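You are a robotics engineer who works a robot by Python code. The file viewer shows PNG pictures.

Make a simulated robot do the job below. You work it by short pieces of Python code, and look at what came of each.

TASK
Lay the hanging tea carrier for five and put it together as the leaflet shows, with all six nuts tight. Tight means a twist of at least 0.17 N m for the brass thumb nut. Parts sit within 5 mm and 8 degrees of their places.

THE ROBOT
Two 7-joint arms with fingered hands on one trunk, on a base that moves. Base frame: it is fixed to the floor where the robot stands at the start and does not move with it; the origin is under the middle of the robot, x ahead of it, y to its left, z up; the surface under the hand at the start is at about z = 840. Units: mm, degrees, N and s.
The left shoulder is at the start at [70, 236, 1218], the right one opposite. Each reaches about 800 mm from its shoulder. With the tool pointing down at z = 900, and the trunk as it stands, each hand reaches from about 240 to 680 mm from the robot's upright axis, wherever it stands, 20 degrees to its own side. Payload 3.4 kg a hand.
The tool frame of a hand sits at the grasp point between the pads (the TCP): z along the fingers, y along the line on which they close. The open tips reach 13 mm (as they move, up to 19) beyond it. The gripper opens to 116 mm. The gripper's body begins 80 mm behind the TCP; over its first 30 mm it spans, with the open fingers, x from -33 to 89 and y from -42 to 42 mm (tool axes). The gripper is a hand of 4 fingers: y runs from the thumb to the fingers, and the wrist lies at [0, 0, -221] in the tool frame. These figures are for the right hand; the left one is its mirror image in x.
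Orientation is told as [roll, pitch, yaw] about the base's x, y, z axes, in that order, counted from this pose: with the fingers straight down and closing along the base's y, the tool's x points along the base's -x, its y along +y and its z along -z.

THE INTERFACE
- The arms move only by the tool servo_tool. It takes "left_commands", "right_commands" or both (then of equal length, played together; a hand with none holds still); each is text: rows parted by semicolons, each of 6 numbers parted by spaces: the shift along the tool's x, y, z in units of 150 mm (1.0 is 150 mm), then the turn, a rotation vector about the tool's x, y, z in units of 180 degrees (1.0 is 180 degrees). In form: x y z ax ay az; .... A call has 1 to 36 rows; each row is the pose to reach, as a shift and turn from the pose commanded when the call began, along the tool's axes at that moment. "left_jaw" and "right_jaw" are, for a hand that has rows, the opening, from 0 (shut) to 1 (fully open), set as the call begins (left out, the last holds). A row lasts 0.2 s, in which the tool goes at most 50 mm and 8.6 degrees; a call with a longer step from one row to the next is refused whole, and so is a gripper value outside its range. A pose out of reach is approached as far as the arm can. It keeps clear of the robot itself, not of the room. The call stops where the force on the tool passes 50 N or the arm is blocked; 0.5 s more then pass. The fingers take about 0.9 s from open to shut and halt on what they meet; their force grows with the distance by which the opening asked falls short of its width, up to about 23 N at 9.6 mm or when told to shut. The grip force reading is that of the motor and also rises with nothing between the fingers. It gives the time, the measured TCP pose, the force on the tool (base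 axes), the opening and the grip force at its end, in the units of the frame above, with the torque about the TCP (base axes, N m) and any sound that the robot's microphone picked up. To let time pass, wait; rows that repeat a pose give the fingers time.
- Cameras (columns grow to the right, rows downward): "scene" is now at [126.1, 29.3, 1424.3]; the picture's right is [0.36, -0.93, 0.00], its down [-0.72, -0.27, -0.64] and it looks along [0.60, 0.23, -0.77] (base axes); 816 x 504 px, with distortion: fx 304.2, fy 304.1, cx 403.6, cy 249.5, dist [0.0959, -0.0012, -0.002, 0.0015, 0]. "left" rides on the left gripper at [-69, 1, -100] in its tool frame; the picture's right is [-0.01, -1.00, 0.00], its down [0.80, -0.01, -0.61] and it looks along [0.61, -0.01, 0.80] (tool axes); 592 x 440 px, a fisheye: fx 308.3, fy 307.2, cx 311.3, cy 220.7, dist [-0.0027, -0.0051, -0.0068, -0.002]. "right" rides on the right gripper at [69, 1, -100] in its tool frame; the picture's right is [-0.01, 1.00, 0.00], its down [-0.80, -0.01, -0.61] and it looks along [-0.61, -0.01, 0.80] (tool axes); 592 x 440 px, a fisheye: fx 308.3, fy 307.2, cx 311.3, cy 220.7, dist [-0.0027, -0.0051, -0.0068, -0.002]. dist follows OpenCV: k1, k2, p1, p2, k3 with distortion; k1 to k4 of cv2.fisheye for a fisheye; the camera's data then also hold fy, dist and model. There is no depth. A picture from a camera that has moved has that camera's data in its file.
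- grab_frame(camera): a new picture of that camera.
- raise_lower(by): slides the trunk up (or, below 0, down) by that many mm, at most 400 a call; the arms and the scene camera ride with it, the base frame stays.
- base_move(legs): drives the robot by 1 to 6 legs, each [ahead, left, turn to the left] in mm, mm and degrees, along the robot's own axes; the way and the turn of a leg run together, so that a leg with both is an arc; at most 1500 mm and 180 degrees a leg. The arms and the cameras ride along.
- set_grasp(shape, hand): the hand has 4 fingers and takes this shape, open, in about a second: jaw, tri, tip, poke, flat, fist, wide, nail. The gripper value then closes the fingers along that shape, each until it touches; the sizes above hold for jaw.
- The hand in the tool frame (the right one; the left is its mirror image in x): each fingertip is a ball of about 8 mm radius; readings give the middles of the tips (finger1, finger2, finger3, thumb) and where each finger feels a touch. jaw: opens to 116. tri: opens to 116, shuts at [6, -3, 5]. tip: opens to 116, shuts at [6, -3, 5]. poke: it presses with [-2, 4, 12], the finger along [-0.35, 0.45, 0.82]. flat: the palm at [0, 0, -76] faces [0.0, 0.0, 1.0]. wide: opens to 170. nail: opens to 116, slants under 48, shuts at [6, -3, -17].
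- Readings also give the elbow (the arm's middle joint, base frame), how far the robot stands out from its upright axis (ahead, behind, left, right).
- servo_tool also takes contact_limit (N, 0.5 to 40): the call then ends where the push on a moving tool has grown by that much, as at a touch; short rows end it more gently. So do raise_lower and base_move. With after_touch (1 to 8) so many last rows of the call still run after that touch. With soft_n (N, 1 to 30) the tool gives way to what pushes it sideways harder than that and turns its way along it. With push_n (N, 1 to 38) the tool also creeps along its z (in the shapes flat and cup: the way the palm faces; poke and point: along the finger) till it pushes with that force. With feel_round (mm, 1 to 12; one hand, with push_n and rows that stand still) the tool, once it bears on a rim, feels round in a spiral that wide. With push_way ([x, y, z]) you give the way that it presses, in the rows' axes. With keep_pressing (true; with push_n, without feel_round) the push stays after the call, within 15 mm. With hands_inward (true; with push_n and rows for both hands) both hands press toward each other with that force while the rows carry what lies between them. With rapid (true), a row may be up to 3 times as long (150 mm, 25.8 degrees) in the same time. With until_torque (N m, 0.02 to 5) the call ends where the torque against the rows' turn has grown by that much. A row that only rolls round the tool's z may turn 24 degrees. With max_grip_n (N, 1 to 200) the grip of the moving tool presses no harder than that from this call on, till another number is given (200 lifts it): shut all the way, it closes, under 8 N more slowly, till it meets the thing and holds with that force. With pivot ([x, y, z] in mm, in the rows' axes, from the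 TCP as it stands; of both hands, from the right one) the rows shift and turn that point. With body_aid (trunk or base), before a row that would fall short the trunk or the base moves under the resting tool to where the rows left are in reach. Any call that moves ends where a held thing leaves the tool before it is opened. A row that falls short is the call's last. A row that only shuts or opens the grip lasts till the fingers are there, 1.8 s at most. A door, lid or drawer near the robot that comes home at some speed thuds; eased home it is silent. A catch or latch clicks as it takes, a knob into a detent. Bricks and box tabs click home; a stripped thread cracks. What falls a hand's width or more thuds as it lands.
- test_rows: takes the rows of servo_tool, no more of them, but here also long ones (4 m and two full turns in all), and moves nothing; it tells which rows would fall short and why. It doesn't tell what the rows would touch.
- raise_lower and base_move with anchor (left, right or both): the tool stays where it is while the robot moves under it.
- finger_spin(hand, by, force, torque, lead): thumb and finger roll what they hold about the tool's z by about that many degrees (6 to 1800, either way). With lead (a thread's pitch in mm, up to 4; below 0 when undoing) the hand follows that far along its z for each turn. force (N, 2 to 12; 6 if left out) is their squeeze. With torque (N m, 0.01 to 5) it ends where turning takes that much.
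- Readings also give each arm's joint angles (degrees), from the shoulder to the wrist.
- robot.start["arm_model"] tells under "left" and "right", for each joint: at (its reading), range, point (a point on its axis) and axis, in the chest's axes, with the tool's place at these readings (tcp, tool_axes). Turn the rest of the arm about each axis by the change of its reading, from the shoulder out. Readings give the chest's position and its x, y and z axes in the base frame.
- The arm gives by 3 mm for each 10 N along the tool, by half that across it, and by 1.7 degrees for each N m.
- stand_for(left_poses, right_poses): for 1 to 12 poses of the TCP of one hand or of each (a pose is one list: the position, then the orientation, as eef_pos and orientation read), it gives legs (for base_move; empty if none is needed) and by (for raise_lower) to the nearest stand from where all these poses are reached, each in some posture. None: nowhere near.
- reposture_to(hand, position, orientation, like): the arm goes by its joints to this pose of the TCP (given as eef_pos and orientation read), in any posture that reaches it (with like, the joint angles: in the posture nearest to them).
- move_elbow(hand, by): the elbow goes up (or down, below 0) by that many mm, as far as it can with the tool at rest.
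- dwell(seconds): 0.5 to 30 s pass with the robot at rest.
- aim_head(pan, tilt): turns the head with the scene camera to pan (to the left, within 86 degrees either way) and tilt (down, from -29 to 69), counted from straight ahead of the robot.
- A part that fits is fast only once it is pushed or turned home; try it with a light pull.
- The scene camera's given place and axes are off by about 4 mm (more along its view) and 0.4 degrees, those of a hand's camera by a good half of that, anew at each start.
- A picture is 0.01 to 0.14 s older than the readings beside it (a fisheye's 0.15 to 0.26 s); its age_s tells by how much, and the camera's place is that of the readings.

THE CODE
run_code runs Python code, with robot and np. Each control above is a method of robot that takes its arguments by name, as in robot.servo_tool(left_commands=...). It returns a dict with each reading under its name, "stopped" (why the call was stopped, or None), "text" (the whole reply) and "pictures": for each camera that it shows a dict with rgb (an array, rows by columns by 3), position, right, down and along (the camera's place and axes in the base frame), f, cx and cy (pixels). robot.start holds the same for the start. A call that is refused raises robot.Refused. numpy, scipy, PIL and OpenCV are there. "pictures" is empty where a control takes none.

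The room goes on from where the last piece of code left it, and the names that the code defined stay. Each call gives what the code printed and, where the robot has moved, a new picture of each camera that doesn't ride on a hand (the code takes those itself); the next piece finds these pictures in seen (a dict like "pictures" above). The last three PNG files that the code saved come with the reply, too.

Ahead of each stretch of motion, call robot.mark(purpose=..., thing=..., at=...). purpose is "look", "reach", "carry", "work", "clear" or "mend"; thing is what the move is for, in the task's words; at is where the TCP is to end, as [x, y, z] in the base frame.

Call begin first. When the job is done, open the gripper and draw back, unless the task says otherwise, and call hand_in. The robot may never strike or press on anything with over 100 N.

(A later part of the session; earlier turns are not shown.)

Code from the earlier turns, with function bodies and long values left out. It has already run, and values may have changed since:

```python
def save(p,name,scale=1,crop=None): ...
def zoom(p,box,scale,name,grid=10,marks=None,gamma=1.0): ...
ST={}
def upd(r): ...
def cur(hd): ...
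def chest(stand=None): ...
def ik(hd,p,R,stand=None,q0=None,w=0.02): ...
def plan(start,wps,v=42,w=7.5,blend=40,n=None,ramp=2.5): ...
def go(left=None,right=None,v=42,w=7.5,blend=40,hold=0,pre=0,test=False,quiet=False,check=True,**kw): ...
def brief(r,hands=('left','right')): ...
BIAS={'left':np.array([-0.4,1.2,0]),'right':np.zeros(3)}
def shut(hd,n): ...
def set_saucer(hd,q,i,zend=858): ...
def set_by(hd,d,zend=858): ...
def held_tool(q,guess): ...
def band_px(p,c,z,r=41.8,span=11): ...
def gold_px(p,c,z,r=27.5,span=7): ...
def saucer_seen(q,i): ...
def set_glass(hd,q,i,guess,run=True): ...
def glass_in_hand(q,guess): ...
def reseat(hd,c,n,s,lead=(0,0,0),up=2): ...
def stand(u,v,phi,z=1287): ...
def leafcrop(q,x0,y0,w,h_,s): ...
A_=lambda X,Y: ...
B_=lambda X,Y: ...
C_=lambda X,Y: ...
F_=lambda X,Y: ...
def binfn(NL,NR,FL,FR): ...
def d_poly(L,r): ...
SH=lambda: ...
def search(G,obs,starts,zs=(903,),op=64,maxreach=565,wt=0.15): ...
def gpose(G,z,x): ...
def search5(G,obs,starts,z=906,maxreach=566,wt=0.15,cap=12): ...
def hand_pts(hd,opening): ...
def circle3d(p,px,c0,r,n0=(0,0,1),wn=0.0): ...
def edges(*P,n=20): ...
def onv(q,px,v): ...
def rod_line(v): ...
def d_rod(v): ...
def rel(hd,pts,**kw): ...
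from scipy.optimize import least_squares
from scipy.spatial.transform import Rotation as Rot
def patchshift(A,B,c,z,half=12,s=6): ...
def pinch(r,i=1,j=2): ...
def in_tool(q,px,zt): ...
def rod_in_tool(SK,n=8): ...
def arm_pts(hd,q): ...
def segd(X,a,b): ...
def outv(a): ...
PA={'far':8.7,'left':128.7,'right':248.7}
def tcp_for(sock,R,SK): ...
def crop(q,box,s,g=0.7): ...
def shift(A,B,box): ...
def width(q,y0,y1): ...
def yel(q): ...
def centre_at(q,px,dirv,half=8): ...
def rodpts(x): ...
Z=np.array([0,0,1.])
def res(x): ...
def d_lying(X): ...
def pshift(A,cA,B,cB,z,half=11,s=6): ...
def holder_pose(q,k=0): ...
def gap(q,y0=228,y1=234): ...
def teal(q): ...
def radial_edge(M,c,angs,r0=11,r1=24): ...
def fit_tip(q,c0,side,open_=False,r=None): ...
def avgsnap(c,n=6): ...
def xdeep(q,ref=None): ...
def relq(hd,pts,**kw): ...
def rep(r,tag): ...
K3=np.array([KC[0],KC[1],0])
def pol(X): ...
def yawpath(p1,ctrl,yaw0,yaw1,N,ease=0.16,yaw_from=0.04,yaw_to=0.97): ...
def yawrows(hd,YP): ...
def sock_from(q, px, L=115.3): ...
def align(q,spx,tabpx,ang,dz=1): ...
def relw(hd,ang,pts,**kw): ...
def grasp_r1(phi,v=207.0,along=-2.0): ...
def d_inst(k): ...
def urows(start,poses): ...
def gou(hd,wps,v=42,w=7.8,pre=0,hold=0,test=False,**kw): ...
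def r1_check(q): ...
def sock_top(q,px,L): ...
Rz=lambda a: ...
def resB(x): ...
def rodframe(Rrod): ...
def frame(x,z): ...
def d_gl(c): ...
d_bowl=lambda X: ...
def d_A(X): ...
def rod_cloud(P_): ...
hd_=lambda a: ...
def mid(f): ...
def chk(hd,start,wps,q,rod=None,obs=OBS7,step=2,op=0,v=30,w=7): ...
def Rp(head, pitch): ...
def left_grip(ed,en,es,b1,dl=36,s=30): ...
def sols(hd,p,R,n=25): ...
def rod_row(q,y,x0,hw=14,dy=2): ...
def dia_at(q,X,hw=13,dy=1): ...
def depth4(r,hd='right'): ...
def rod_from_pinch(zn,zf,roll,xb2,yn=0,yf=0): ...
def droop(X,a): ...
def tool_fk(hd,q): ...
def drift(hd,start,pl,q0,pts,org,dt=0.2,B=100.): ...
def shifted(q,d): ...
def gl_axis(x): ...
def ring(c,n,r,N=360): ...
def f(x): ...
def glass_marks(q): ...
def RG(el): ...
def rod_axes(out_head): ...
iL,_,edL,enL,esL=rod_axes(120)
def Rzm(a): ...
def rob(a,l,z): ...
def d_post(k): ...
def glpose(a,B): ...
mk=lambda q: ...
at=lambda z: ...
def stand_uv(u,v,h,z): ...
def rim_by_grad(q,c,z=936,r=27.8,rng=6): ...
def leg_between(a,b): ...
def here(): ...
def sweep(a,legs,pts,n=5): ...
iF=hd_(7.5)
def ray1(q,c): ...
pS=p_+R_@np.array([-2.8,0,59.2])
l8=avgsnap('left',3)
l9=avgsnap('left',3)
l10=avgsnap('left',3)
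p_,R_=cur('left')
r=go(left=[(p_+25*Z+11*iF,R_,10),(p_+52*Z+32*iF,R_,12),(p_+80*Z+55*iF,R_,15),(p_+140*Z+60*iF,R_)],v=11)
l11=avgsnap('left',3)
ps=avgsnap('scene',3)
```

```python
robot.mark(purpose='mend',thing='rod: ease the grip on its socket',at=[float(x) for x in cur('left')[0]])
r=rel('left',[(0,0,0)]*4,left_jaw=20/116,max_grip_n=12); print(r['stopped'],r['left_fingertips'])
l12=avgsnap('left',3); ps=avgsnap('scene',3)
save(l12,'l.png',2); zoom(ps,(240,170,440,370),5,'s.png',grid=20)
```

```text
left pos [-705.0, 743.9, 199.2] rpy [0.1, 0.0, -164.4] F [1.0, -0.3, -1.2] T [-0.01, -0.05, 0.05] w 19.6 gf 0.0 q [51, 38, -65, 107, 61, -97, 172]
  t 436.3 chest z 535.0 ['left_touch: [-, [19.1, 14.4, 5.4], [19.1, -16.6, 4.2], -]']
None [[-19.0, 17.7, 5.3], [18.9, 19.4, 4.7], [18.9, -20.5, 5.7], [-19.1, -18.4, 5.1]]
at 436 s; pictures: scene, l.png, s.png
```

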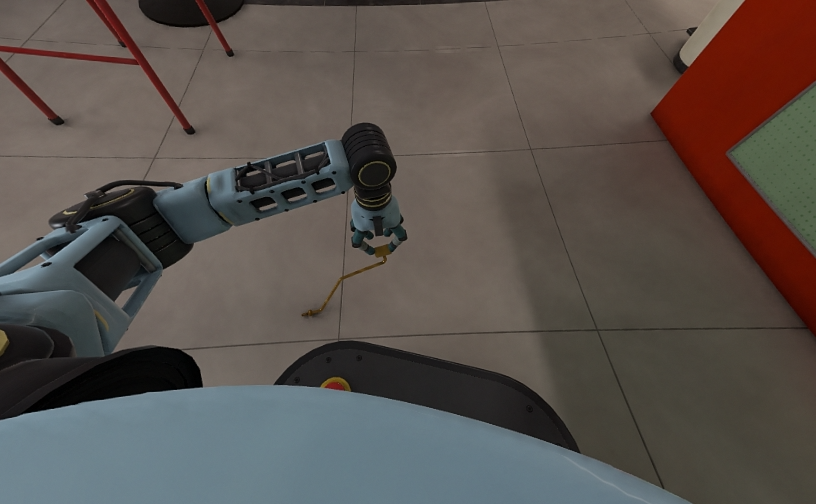

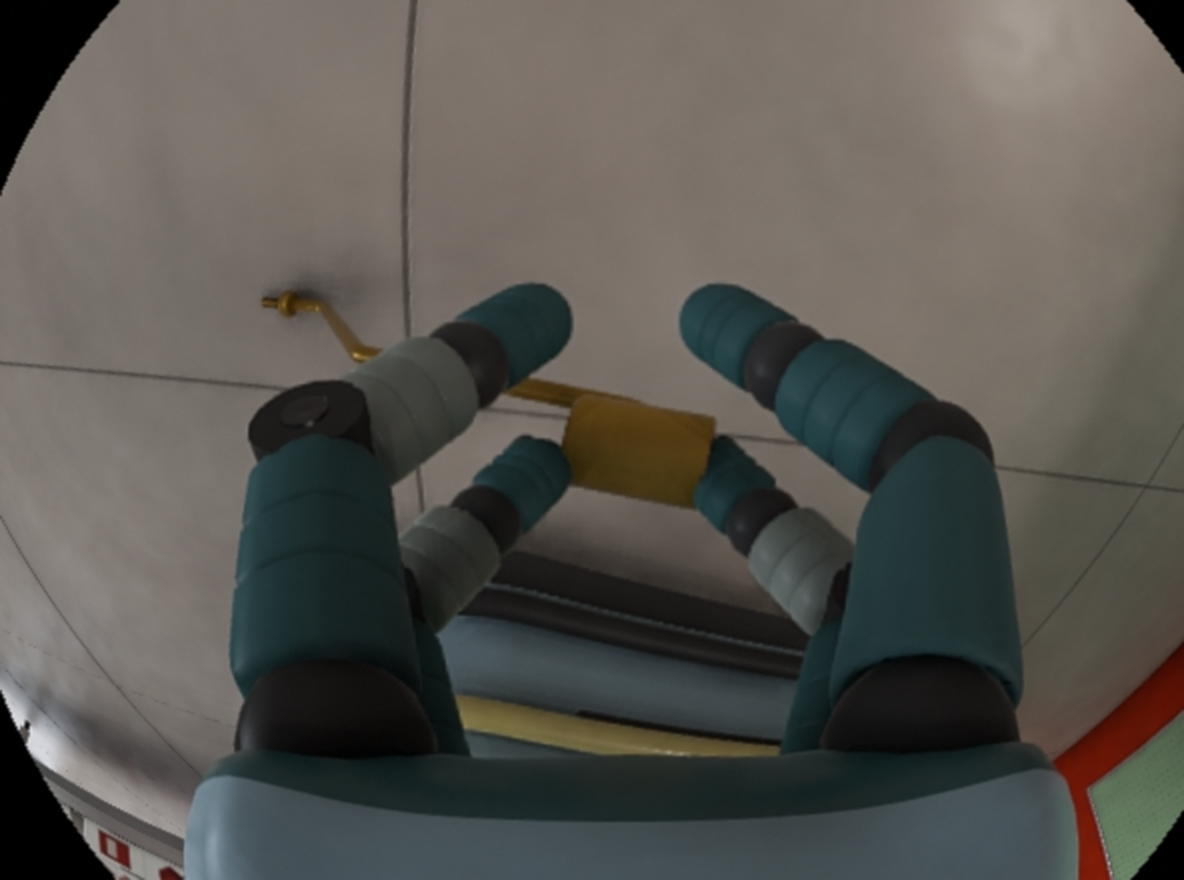

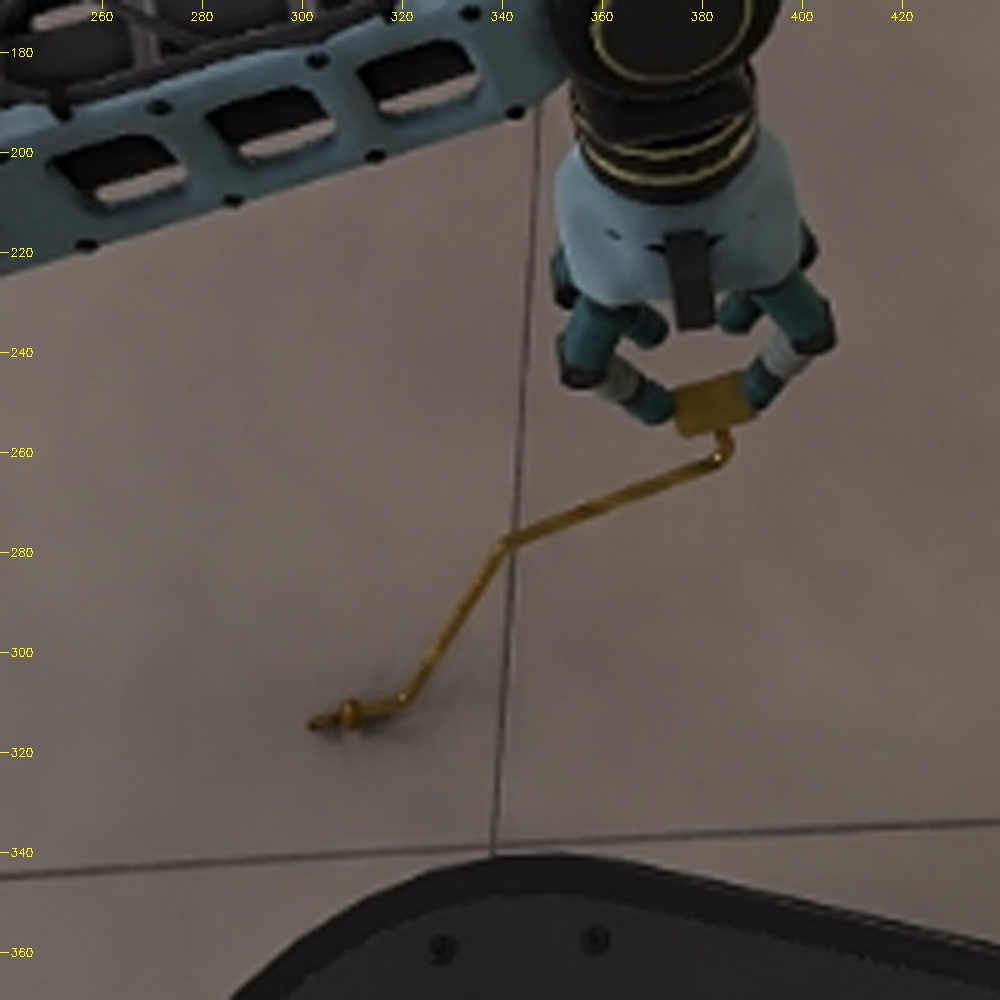

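```python
zoom(l12,(255,175,385,285),9,'a.png',grid=10,gamma=0.75); zoom(l12,(120,135,200,195),14,'b.png',grid=10,gamma=0.8); zoom(ps,(295,235,405,325),10,'c.png',grid=10,gamma=0.8)
```

```text
at 436 s; pictures: a.png, b.png, c.png
```

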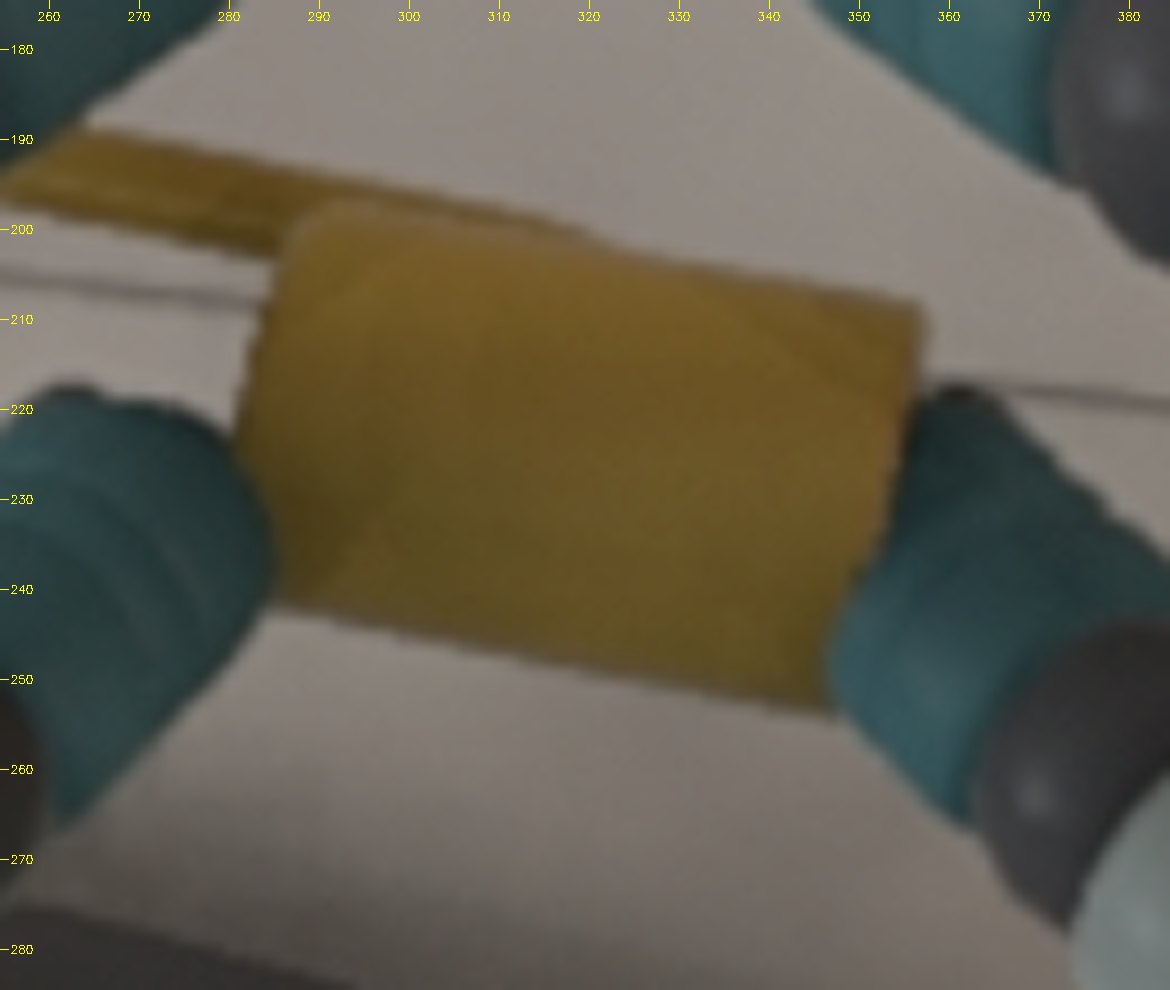

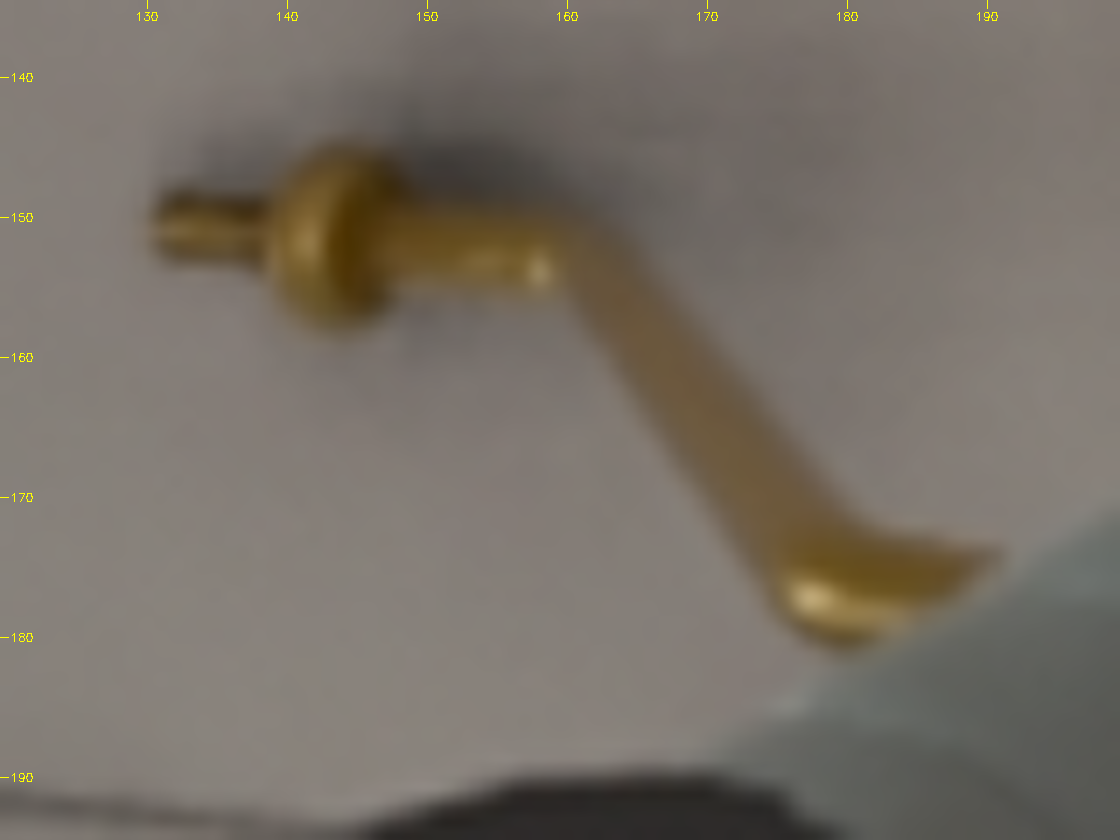

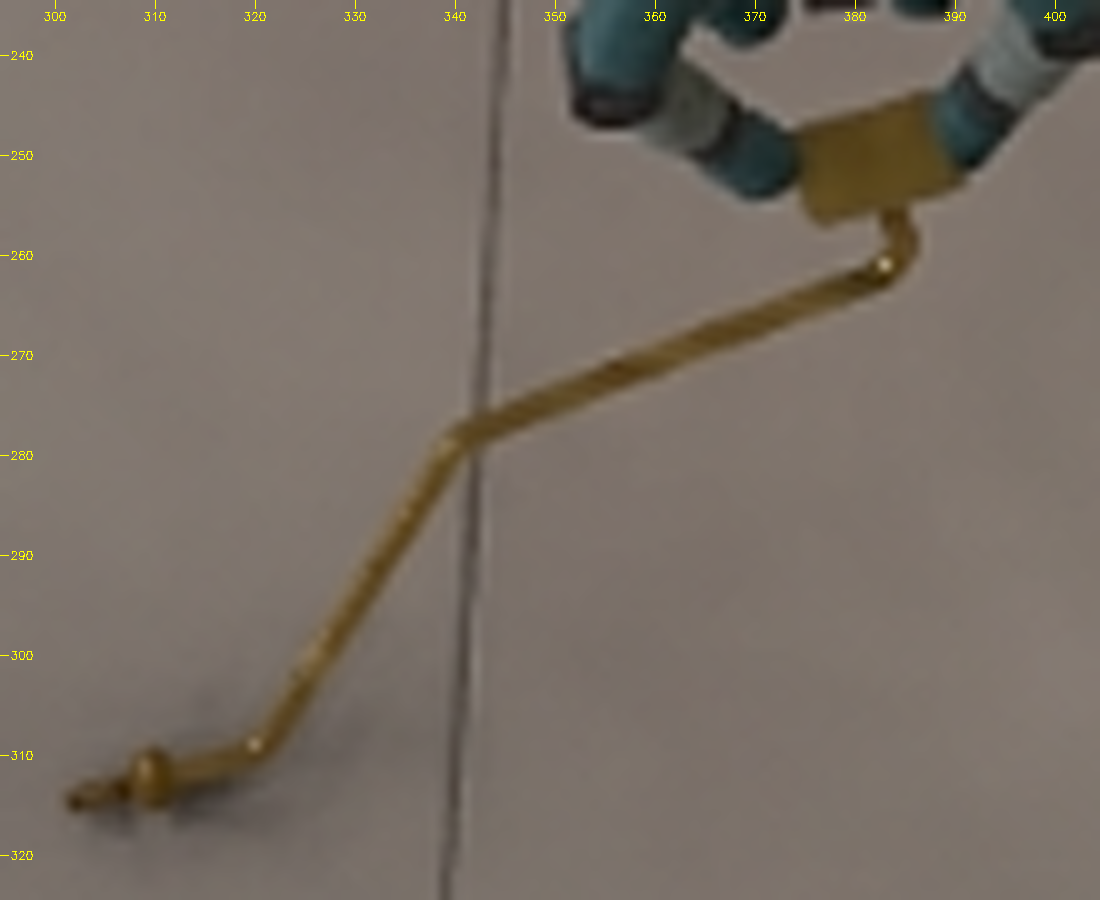

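```python
SH0=np.array([29.6,18,45,130.3,130.6,220.3,249.5,271.3,32.])
def fit_rod(pts=(),lines=(),sock=(),x0=None,extra=None,sh=SH0):
    """pts: (q,key,px,sigma mm); lines: (q,(k0,k1),px,sigma); sock: (q,px) on the socket's outline"""
    def f(x):
        P,Rr_=rodpts(np.r_[x,sh]); o=[]
        for q,k,c,sg_ in pts:
            d=ray1(q,c); v=P[k]-q['position']; o+=list((v-d*(v@d))/sg_)
        for q,(a,b),c,sg_ in lines:
            d=ray1(q,c); n=np.cross(P[b]-P[a],d); n/=np.linalg.norm(n); o.append((P[a]-q['position'])@n/sg_)
        for q,c in sock:
            d=ray1(q,c); n=np.cross(Rr_[:,2],d); n/=np.linalg.norm(n); o.append((abs((P['sb']-q['position'])@n)-10.5)/0.15)
        if extra: o+=list(extra(P,Rr_))
        return np.array(o)
    s=least_squares(f,x0,x_scale=[1,1,1,.01,.01,.01]); P,Rr_=rodpts(np.r_[s.x,sh]); return s.x,P,Rr_,s.fun
p_,R_=cur('left')
k0=R_@np.array([-0.05,0.97,0.2]); i0=R_@np.array([0,-0.2,0.98]); i0-=k0*(i0@k0)/(k0@k0)
R0=frame(i0/np.linalg.norm(i0),k0/np.linalg.norm(k0))
x0=np.r_[p_+R_@np.array([19,-18,6]),Rot.from_matrix(R0).as_rotvec()]
x,P,Rr_,res_=fit_rod(pts=[(l12,'tip',(130.5,150.7),1),(l12,'col',(143.8,151.7),1),(l12,'b2',(160.3,152.6),1.5),(l12,'b1',(178,176.5),1.5),(ps,'tip',(301.3,314.5),3),(ps,'col',(310,312.5),3),(ps,'b1',(340.3,278.7),3),(l12,'sb',(353,231.5),1.5),(l12,'st',(282.5,219.5),1.5)],
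  lines=[(l12,('f1','b1'),(270,194.6),0.5),(l12,('f1','b1'),(283,198.3),0.5)],
  sock=[(l12,(295,197.3)),(l12,(330,203.6)),(l12,(355,207.8)),(l12,(288,242.3)),(l12,(315,247.6)),(l12,(345,253.5))],x0=x0)
print(np.round(res_,1))
print({k:np.round((v-p_)@R_-BIAS['left'],1).tolist() for k,v in P.items()}); print('k',np.round(R_.T@Rr_[:,2],3)*1000,'i',np.round(R_.T@Rr_[:,0],3)*1000,'col z',P['col'][2],P['tip'][2])
np.set_printoptions(precision=3,suppress=True)
print(R_.T@Rr_)
```

```text
[-0.1  0.4 -0.3 -0.2 -0.5  0.2  0.4  1.  -0.2 -0.1 -0.6  0.2 -0.  -0.2  0.1 -0.1 -0.6  0.2 -0.8 -0.6  0.5 -0.  -0.2 -0.1 -0.4  0.5 -0.2  0.7 -0.4  0.7 -0.4
 -0.   0.4 -0.1 -0. ]
{'sb': [16.3, -18.5, 5.6], 'st': [15.9, 12.3, 14.1], 'f0': [16.1, -1.2, 10.4], 'f1': [25.6, -8.5, 37.4], 'b1': [29.0, 95.9, 81.3], 'b2': [55.4, 161.5, 183.5], 'col': [55.0, 189.7, 191.3], 'tip': [54.7, 210.7, 197.0]}
k [-14. 964. 266.] i [ 322. -247.  914.] col z 8.283380739550182 2.523828415451021
[[ 0.322  0.947 -0.014]
 [-0.247  0.098  0.964]
 [ 0.914 -0.307  0.266]]
at 436 s; pictures: none, as the robot has not moved
```

```python
c='; '.join('0 0 0 %.5f 0 0'%(a/180) for a in (1,3,5.5,8,10.5,13,14.7,15.4))
t=robot.test_rows(left_commands=c,pivot=[19,-20,5]); print(t['text'][:300])
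if t['text'].startswith('every row'):
    r=upd(robot.servo_tool(left_commands=c,pivot=[19,-20,5])); brief(r,['left']); print(r['stopped'],r['left_fingertips'])
    l13=avgsnap('left',3); ps=avgsnap('scene',3)
    save(l13,'l.png',2); zoom(l13,(245,175,385,295),8,'a.png',grid=10,gamma=0.75)
```

```text
every row is in reach
left fingertips at the last pose, as now bent (base frame): [[-718.0, 723.0, 185.0], [-681.0, 733.0, 185.0], [-692.0, 769.0, 195.0], [-728.0, 757.0, 195.0]]
left pos [-704.4, 744.3, 195.5] rpy [-15.1, 0.0, -164.4] F [0.5, -0.2, -2.0] T [-0.02, 0.05, -0.02] w 19.1 gf 0.0 q [42, 49, -59, 114, 63, -80, 168]
  t 438.4 chest z 535.0 ['left_touch: [-, [19.1, 14.9, 0.2], [19.1, -16.5, 0.7], -]']
None [[-19.0, 17.7, 5.3], [18.6, 18.1, 5.2], [18.8, -17.8, 5.6], [-19.1, -18.4, 5.1]]
at 438 s; pictures: scene, l.png, a.png
```

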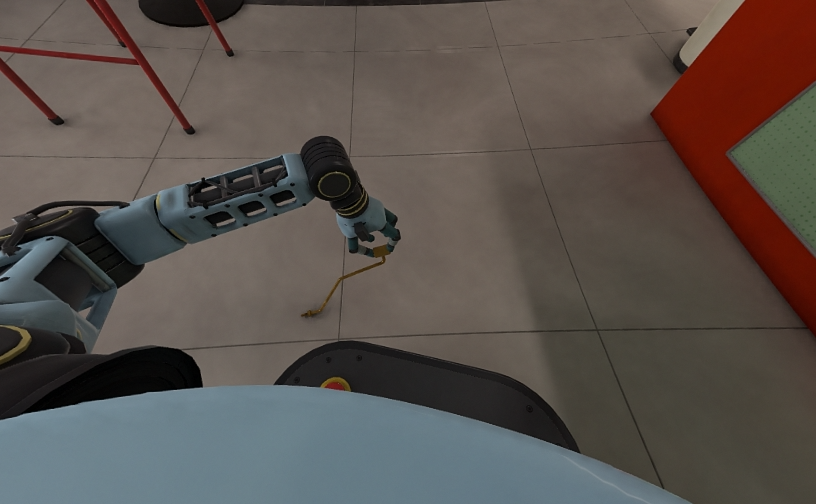

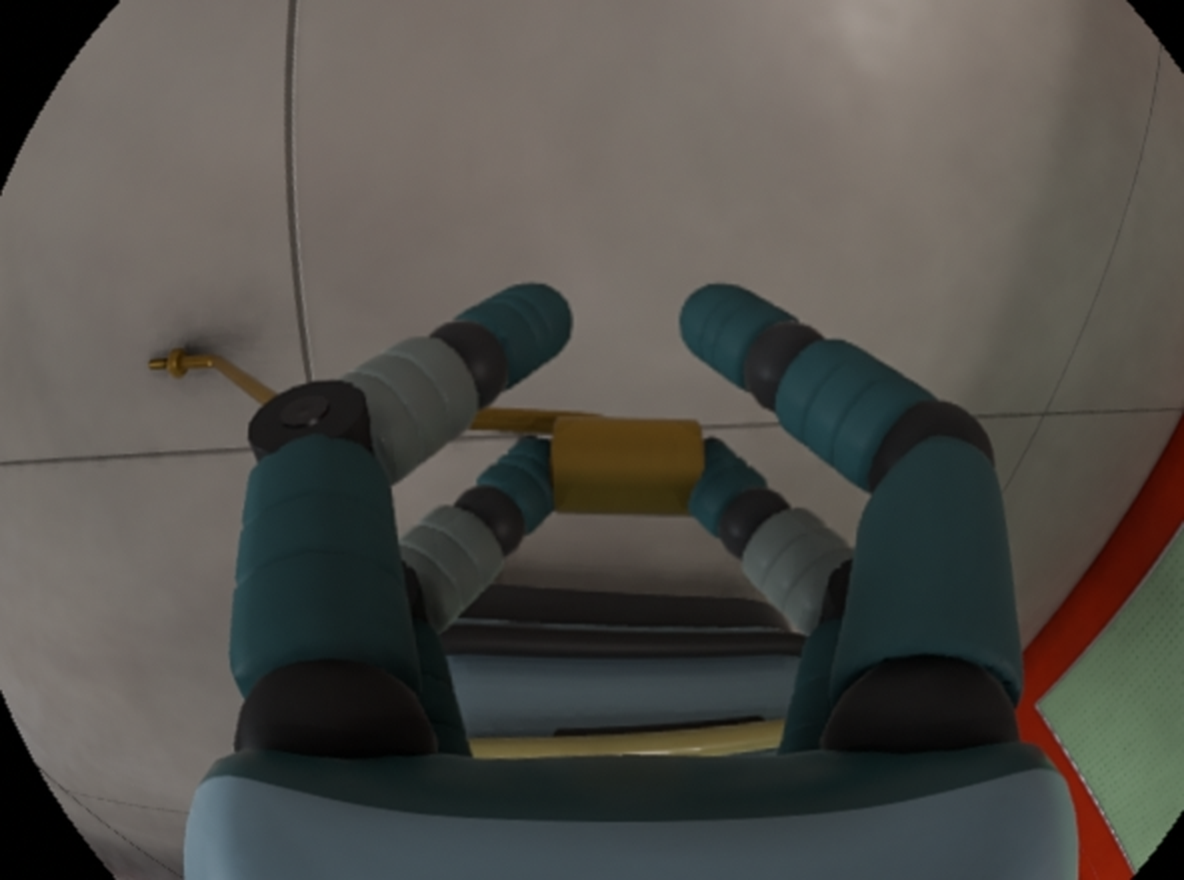

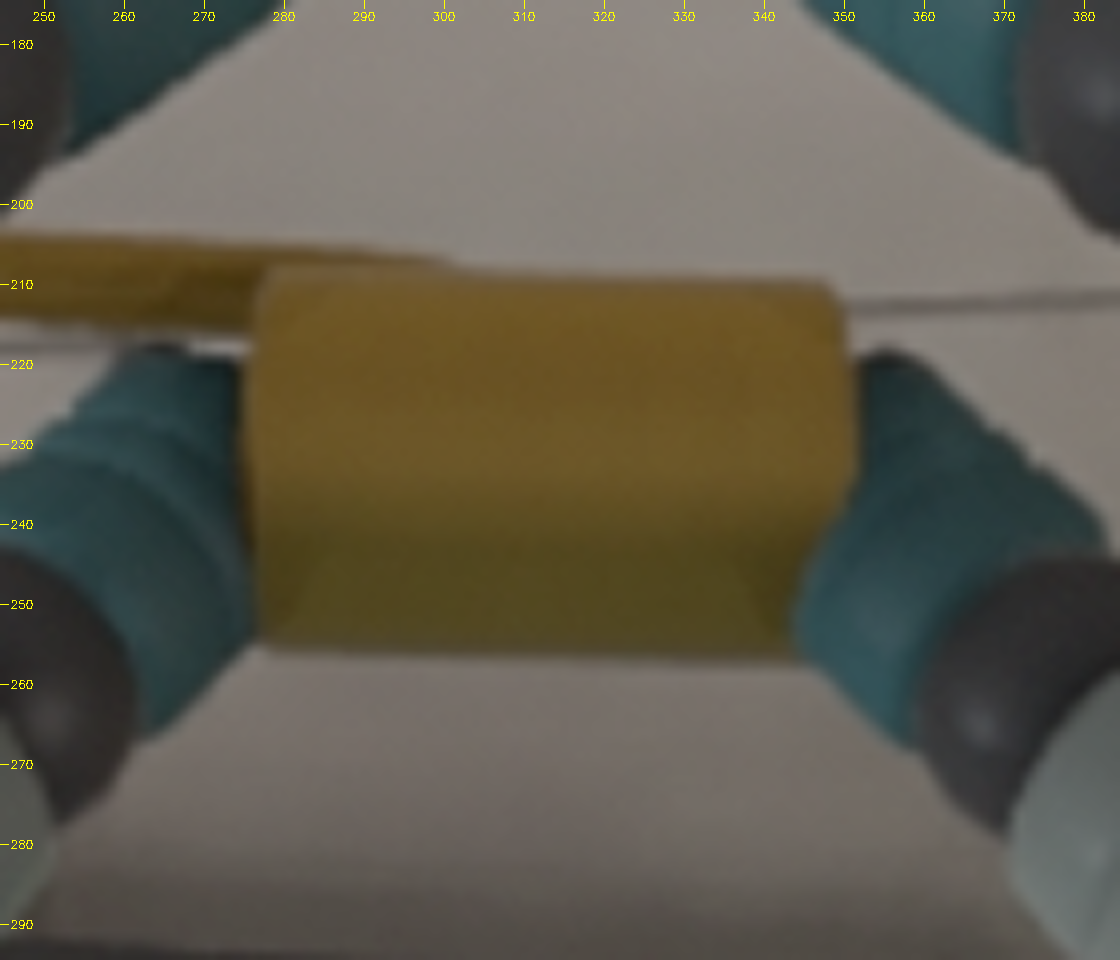

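```python
r=shut('left',14); l14=avgsnap('left',3); zoom(l14,(245,175,385,295),6,'a.png',grid=10,gamma=0.75)
np.set_printoptions(precision=1,suppress=True)
def as_now(st_,p,R):
    """pose given for stand st_=(u,v,heading,chest z) -> the same chest-relative pose at the present stand"""
    c1,R1=chest(stand_uv(*st_)); x,y,h_=ST['robot x, y, heading']; c0,R0_=chest((x,y,h_,ST['chest position'][2]))
    return c0+R0_@R1.T@(p-c1),R0_@R1.T@R
def right_grip(sb,i,k,s=40,dl=15,cam=1):
    ed_=np.cos(np.radians(46.45))*i+np.sin(np.radians(46.45))*k; en_=np.sin(np.radians(46.45))*i-np.cos(np.radians(46.45))*k
    R=frame(cam*ed_,-np.cos(np.radians(dl))*np.cross(i,k)+np.sin(np.radians(dl))*en_)
    return sb+SH0[2]*i+SH0[3]*k+s*ed_-4.6*R[:,2],R
postL=K3*[1,1,0]+171*outv(PA['left'])
sbH=postL+130*outv(PA['left'])+924*Z
for st_ in ((-520,780,-10,1230),(-520,800,-20,1230),(-560,760,0,1200),(-520,780,-10,1130)):
  for cam in (1,-1):
    a=as_now(st_,*right_grip(sbH,iL,Z,cam=cam)); b=as_now(st_,*right_grip(postL+924*Z,iL,Z,cam=cam)); c_=as_now(st_,*right_grip(postL+845*Z,iL,Z,cam=cam))
    pl_=plan(cur('right'),[a+(0,),b+(0,),c_],v=48,w=8.4)
    q=np.array(ST['right_joint angles']); Qs=[]
    for pp,Rr_ in pl_: q,e=ik('right',pp,Rr_,None,q); Qs.append(np.r_[q,e])
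    t=robot.test_rows(right_commands=urows(cur('right'),pl_[:36]))
    print(st_,cam,len(pl_),np.round(Qs[-7]),np.round(Qs[-1]),t['text'].split('\n')[0][:160])
```

```text
left pos [-704.5, 744.5, 195.7] rpy [-15.2, 0.0, -164.4] F [-0.7, -0.3, -0.9] T [0.04, 0.08, 0.01] w 7.4 gf 14.0 q [42, 49, -59, 114, 63, -80, 168]
  t 443.5 chest z 535.0 ['left_touch: [-, [19.8, 15.7, 0.0], [19.9, -15.9, 0.9], -]']
  tips [[-19.2, 5.2, 2.5], [19.2, 17.3, 5.4], [18.7, -15.8, 4.2], [-18.9, -5.7, 3.1]]
(-520, 780, -10, 1230) 1 15 [ 32.  34. -45. 118.   7. -43. 172.   0.] [ 35.  39. -47.  91.  19. -14. 164.   0.] every row is in reach
(-520, 780, -10, 1230) -1 25 [ 64.  45. -81. 117.  -7. -44.  35.   0.] [ 50.  46. -70.  91. -19. -14.  37.   0.] every row is in reach
(-520, 800, -20, 1230) 1 17 [ 40.  24. -53. 107.  12. -37. 167.   0.] [ 51.  29. -64.  77.  33.  -7. 156.   0.] every row is in reach
(-520, 800, -20, 1230) -1 26 [ 70.  34. -87. 107.  -5. -36.  35.   0.] [ 58.  31. -76.  77. -13.  -6.  31.   0.] every row is in reach
(-560, 760, 0, 1200) 1 14 [ 31.  38. -36. 120.   9. -48. 172.   0.] [ 29.  44. -35.  96.  20. -19. 164.   0.] every row is in reach
(-560, 760, 0, 1200) -1 24 [ 63.  53. -74. 119.  -0. -48.  32.   0.] [ 50.  56. -66.  96. -12. -18.  35.   0.] every row is in reach
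(-520, 780, -10, 1130) 1 15 [ 47.  33. -45. 121.  18. -55. 172.   0.] [ 43.  42. -44. 100.  32. -27. 158.   0.] every row is in reach
(-520, 780, -10, 1130) -1 25 [ 75.  46. -75. 121.  15. -49.  24.   0.] [ 65.  51. -74. 100.  12. -20.  16.   0.] every row is in reach
at 452 s; pictures: scene, a.png
```

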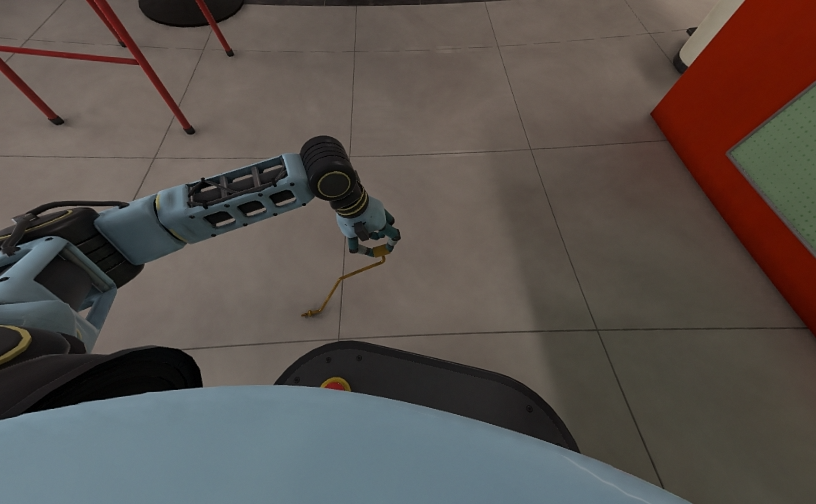

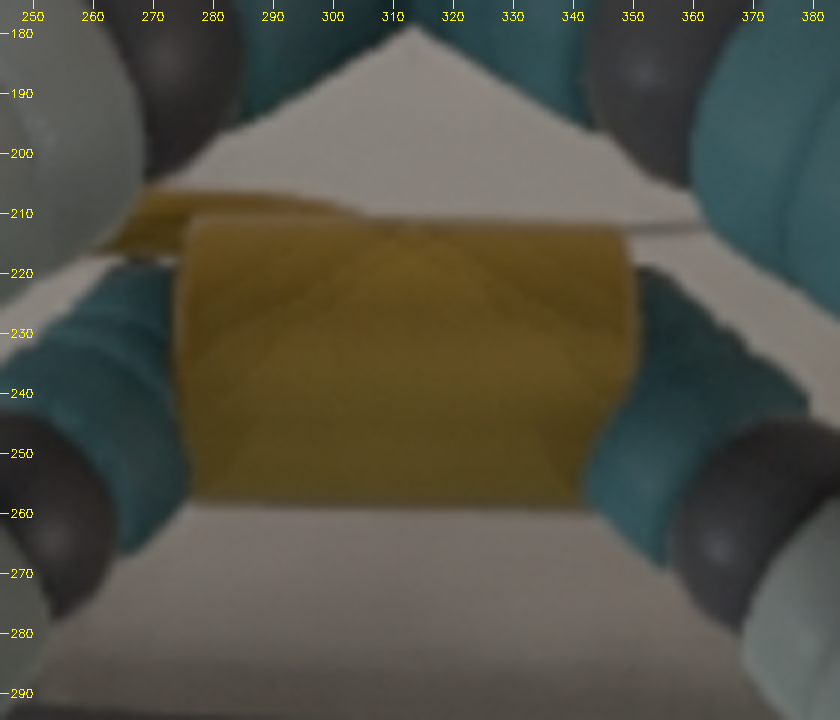

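```python
ST_H=(-520,780,-10,1130)
Hn=here()[2]
def RS(psi,th):
    h_=hd_(Hn+psi); c,s=np.cos(np.radians(th)),np.sin(np.radians(th)); y=c*h_+s*Z; z=s*h_-c*Z; return np.stack([np.cross(y,z),y,z],1)
def rod_in_left(sw):
    i=np.array([np.sin(np.radians(sw)),0,np.cos(np.radians(sw))]); k=np.array([0,1.,0])
    x=np.r_[np.array([19,-16,4.6]),Rot.from_matrix(frame(i,k)).as_rotvec(),SH0]; return rod_cloud(rodpts(x)[0])[0]
rodL=rod_in_left(19)
RLH=frame(hd_(11),hd_(-79)); pLH=sbH+16*Z-RLH@np.array([19,0,4.6])
pe,Re=as_now(ST_H,pLH,RLH); p_,R_=cur('left')
print(np.round(Rot.from_matrix(Re.T@RS(-69,90)).as_rotvec(degrees=True),1),np.round(Rot.from_matrix(R_.T@RS(112.4,-15)).as_rotvec(degrees=True),1))
wS=[(p_+30*Z,RS(108,5),15),(rob(500,190,280),RS(70,40),30),(rob(560,150,320),RS(5,66),30),(pe,Re)]
plS=plan((p_,R_),wS,v=30,w=7); print(len(plS)); q=np.array(ST['left_joint angles'])
for pp,Rr_ in plS[1::3]+[plS[-1]]:
    q,e=ik('left',pp,Rr_,None,q); A=arm_pts('left',q); X=pp+rodL@Rr_.T
    print(np.round(pp),np.round(q),round(e,1),'rod z',int(X[:,2].min()),'to arm',int(min(segd(X,A[3],A[5]).min(),segd(X,A[1],A[3]).min())),'to right hand',int(np.linalg.norm(X-cur('right')[0],axis=1).min()))
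print(robot.test_rows(left_commands=urows((p_,R_),plS[:36]))['text'][:300])
```

```text
[ 0.  0. -0.] [-0.2 -0.  -0.1]
34
[-704.  744.  204.] [ 46.  45. -61. 112.  63. -87. 168.] 0.0 rod z 33 to arm 226 to right hand 552
[-713.  739.  232.] [  58.   33.  -68.  104.   62. -107.  166.] 0.0 rod z 135 to arm 213 to right hand 548
[-745.  720.  254.] [  67.   29.  -76.   98.   57. -114.  151.] 0.0 rod z 212 to arm 202 to right hand 565
[-775.  704.  275.] [  76.   26.  -89.   95.   53. -115.  138.] 0.0 rod z 249 to arm 200 to right hand 581
[-796.  708.  289.] [  81.   28.  -96.  104.   43. -110.  128.] 0.0 rod z 266 to arm 210 to right hand 584
[-812.  721.  302.] [  85.   33. -104.  113.   30. -100.  120.] 0.0 rod z 282 to arm 222 to right hand 578
[-827.  736.  313.] [  89.   39. -112.  120.   16.  -87.  112.] 0.0 rod z 296 to arm 226 to right hand 567
[-829.  758.  323.] [  91.   48. -118.  124.   -0.  -68.  108.] 0.0 rod z 305 to arm 226 to right hand 543
[-817.  788.  330.] [  89.   56. -119.  124.  -21.  -45.  114.] 0.0 rod z 311 to arm 226 to right hand 500
[-802.  819.  336.] [  81.   59. -113.  117.  -59.  -24.  139.] 0.0 rod z 318 to arm 226 to right hand 437
[-788.  851.  343.] [  98.   46. -135.  109.  -90.  -37.  172.] 22.2 rod z 326 to arm 227 to right hand 356
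[-784.  859.  345.] [ 101.   41. -140.  108.  -90.  -43.  172.] 33.6 rod z 329 to arm 228 to right hand 335
left hand would fall short: row 31, 32, 33, 34 (row 31: joint 7 at its end (1 is at the shoulder); short by 5.0 mm and 3.0 degrees; another posture of the arm reaches the last pose; with body_aid the robot looks for a place from which the rows are in reach)
left fingertips at the last pose, as now b
at 454 s; pictures: scene
```

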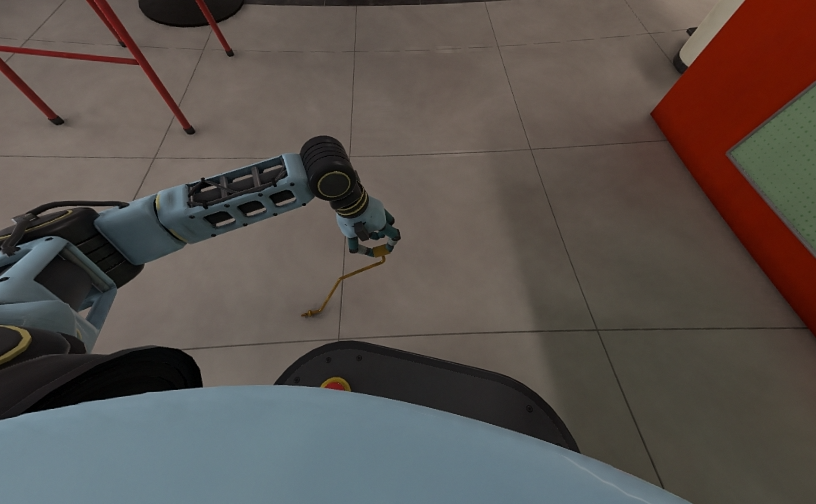

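```python
def try_path(wS,v=30,w=7.8):
    plS=plan((p_,R_),wS,v=v,w=w); print(len(plS)); q=np.array(ST['left_joint angles'])
    for pp,Rr_ in plS[1::3]+[plS[-1]]:
        q,e=ik('left',pp,Rr_,None,q); A=arm_pts('left',q); X=pp+rodL@Rr_.T
        print(np.round(pp),np.round(q),round(e,1),'rod z',int(X[:,2].min()),'to arm',int(min(segd(X,A[3],A[5]).min(),segd(X,A[1],A[3]).min())),'to right hand',int(np.linalg.norm(X-cur('right')[0],axis=1).min()))
    print(robot.test_rows(left_commands=urows((p_,R_),plS[:36]))['text'][:200]); return plS
wS=[(p_+25*Z,RS(105,0),15),(rob(500,190,250),RS(20,12),30),(rob(500,150,270),RS(-62,30),30),(rob(510,140,310),RS(-74,62),20),(pe,Re)]
plS=try_path(wS,w=8.2)
```

```text
34
[-704.  744.  205.] [ 47.  45. -61. 112.  63. -88. 167.] 0.0 rod z 36 to arm 226 to right hand 552
[-717.  737.  225.] [ 56.  39. -66. 107.  63. -99. 152.] 0.0 rod z 101 to arm 221 to right hand 555
[-739.  723.  233.] [ 60.  40. -69. 106.  63. -98. 127.] 0.0 rod z 121 to arm 222 to right hand 573
[-760.  710.  242.] [ 63.  43. -71. 105.  62. -95. 102.] 0.0 rod z 144 to arm 225 to right hand 592
[-774.  705.  249.] [ 66.  45. -74. 106.  62. -91.  78.] 0.0 rod z 165 to arm 226 to right hand 604
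[-780.  709.  255.] [ 65.  51. -73. 111.  63. -80.  55.] 0.0 rod z 188 to arm 226 to right hand 604
[-780.  718.  261.] [ 64.  56. -73. 112.  67. -70.  29.] 0.0 rod z 216 to arm 226 to right hand 578
[-780.  728.  268.] [ 63.  58. -71. 110.  78. -63.  -1.] 0.0 rod z 239 to arm 226 to right hand 493
[-781.  739.  284.] [ 56.  61. -64. 106.  94. -54. -31.] 0.0 rod z 260 to arm 226 to right hand 383
[-786.  756.  311.] [ 40.  59. -49.  99. 120. -48. -65.] 0.0 rod z 295 to arm 226 to right hand 336
[-785.  837.  338.] [ 27.  45. -41. 100. 128. -36. -78.] 0.0 rod z 321 to arm 226 to right hand 336
[-784.  859.  345.] [ 25.  39. -39.  99. 129. -34. -82.] 0.0 rod z 329 to arm 226 to right hand 335
every row is in reach
left fingertips at the last pose, as now bent (base frame): [[-766.0, 866.0, 350.0], [-804.0, 858.0, 362.0], [-803.0, 857.0, 329.0], [-766.0, 866.0, 339.0]]
at 456 s; pictures: scene
```

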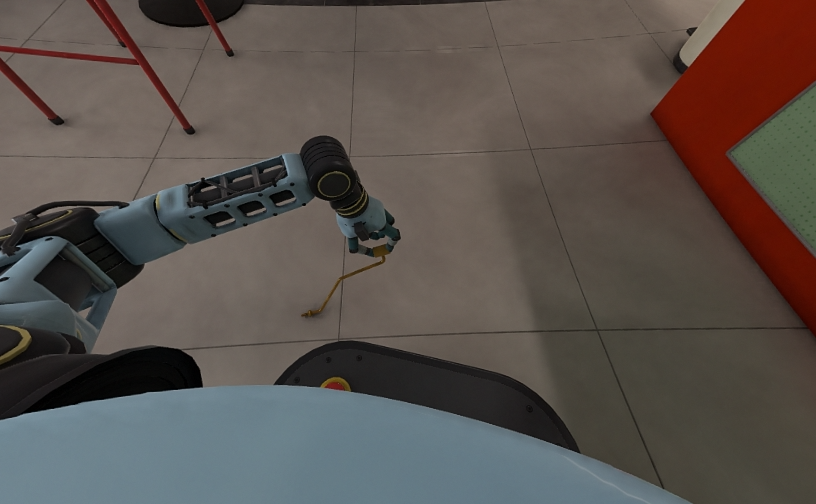

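```python
robot.mark(purpose='carry',thing='rod for the left post: turn it upright',at=[float(x) for x in pe])
r=upd(robot.servo_tool(left_commands=urows((p_,R_),plS))); brief(r,['left']); print(r['stopped'],r['left_fingertips'])
l15=avgsnap('left',3); ps=avgsnap('scene',3); pr=avgsnap('right',3)
save(l15,'l.png',2); save(pr,'r.png',2)
```

```text
left pos [-784.7, 858.7, 344.1] rpy [90.1, -0.1, 14.6] F [1.0, -0.2, -2.0] T [-0.05, -0.05, 0.02] w 7.4 gf 13.7 q [28, 43, -45, 100, 138, -30, -88]
  t 463.8 chest z 535.2 ['left_touch: [-, [19.2, 15.0, 1.5], [19.8, -16.3, 3.5], -]']
None [[-19.2, 5.2, 2.5], [19.2, 17.3, 5.4], [18.9, -15.1, 3.9], [-18.9, -5.7, 3.1]]
at 465 s; pictures: scene, l.png, r.png
```

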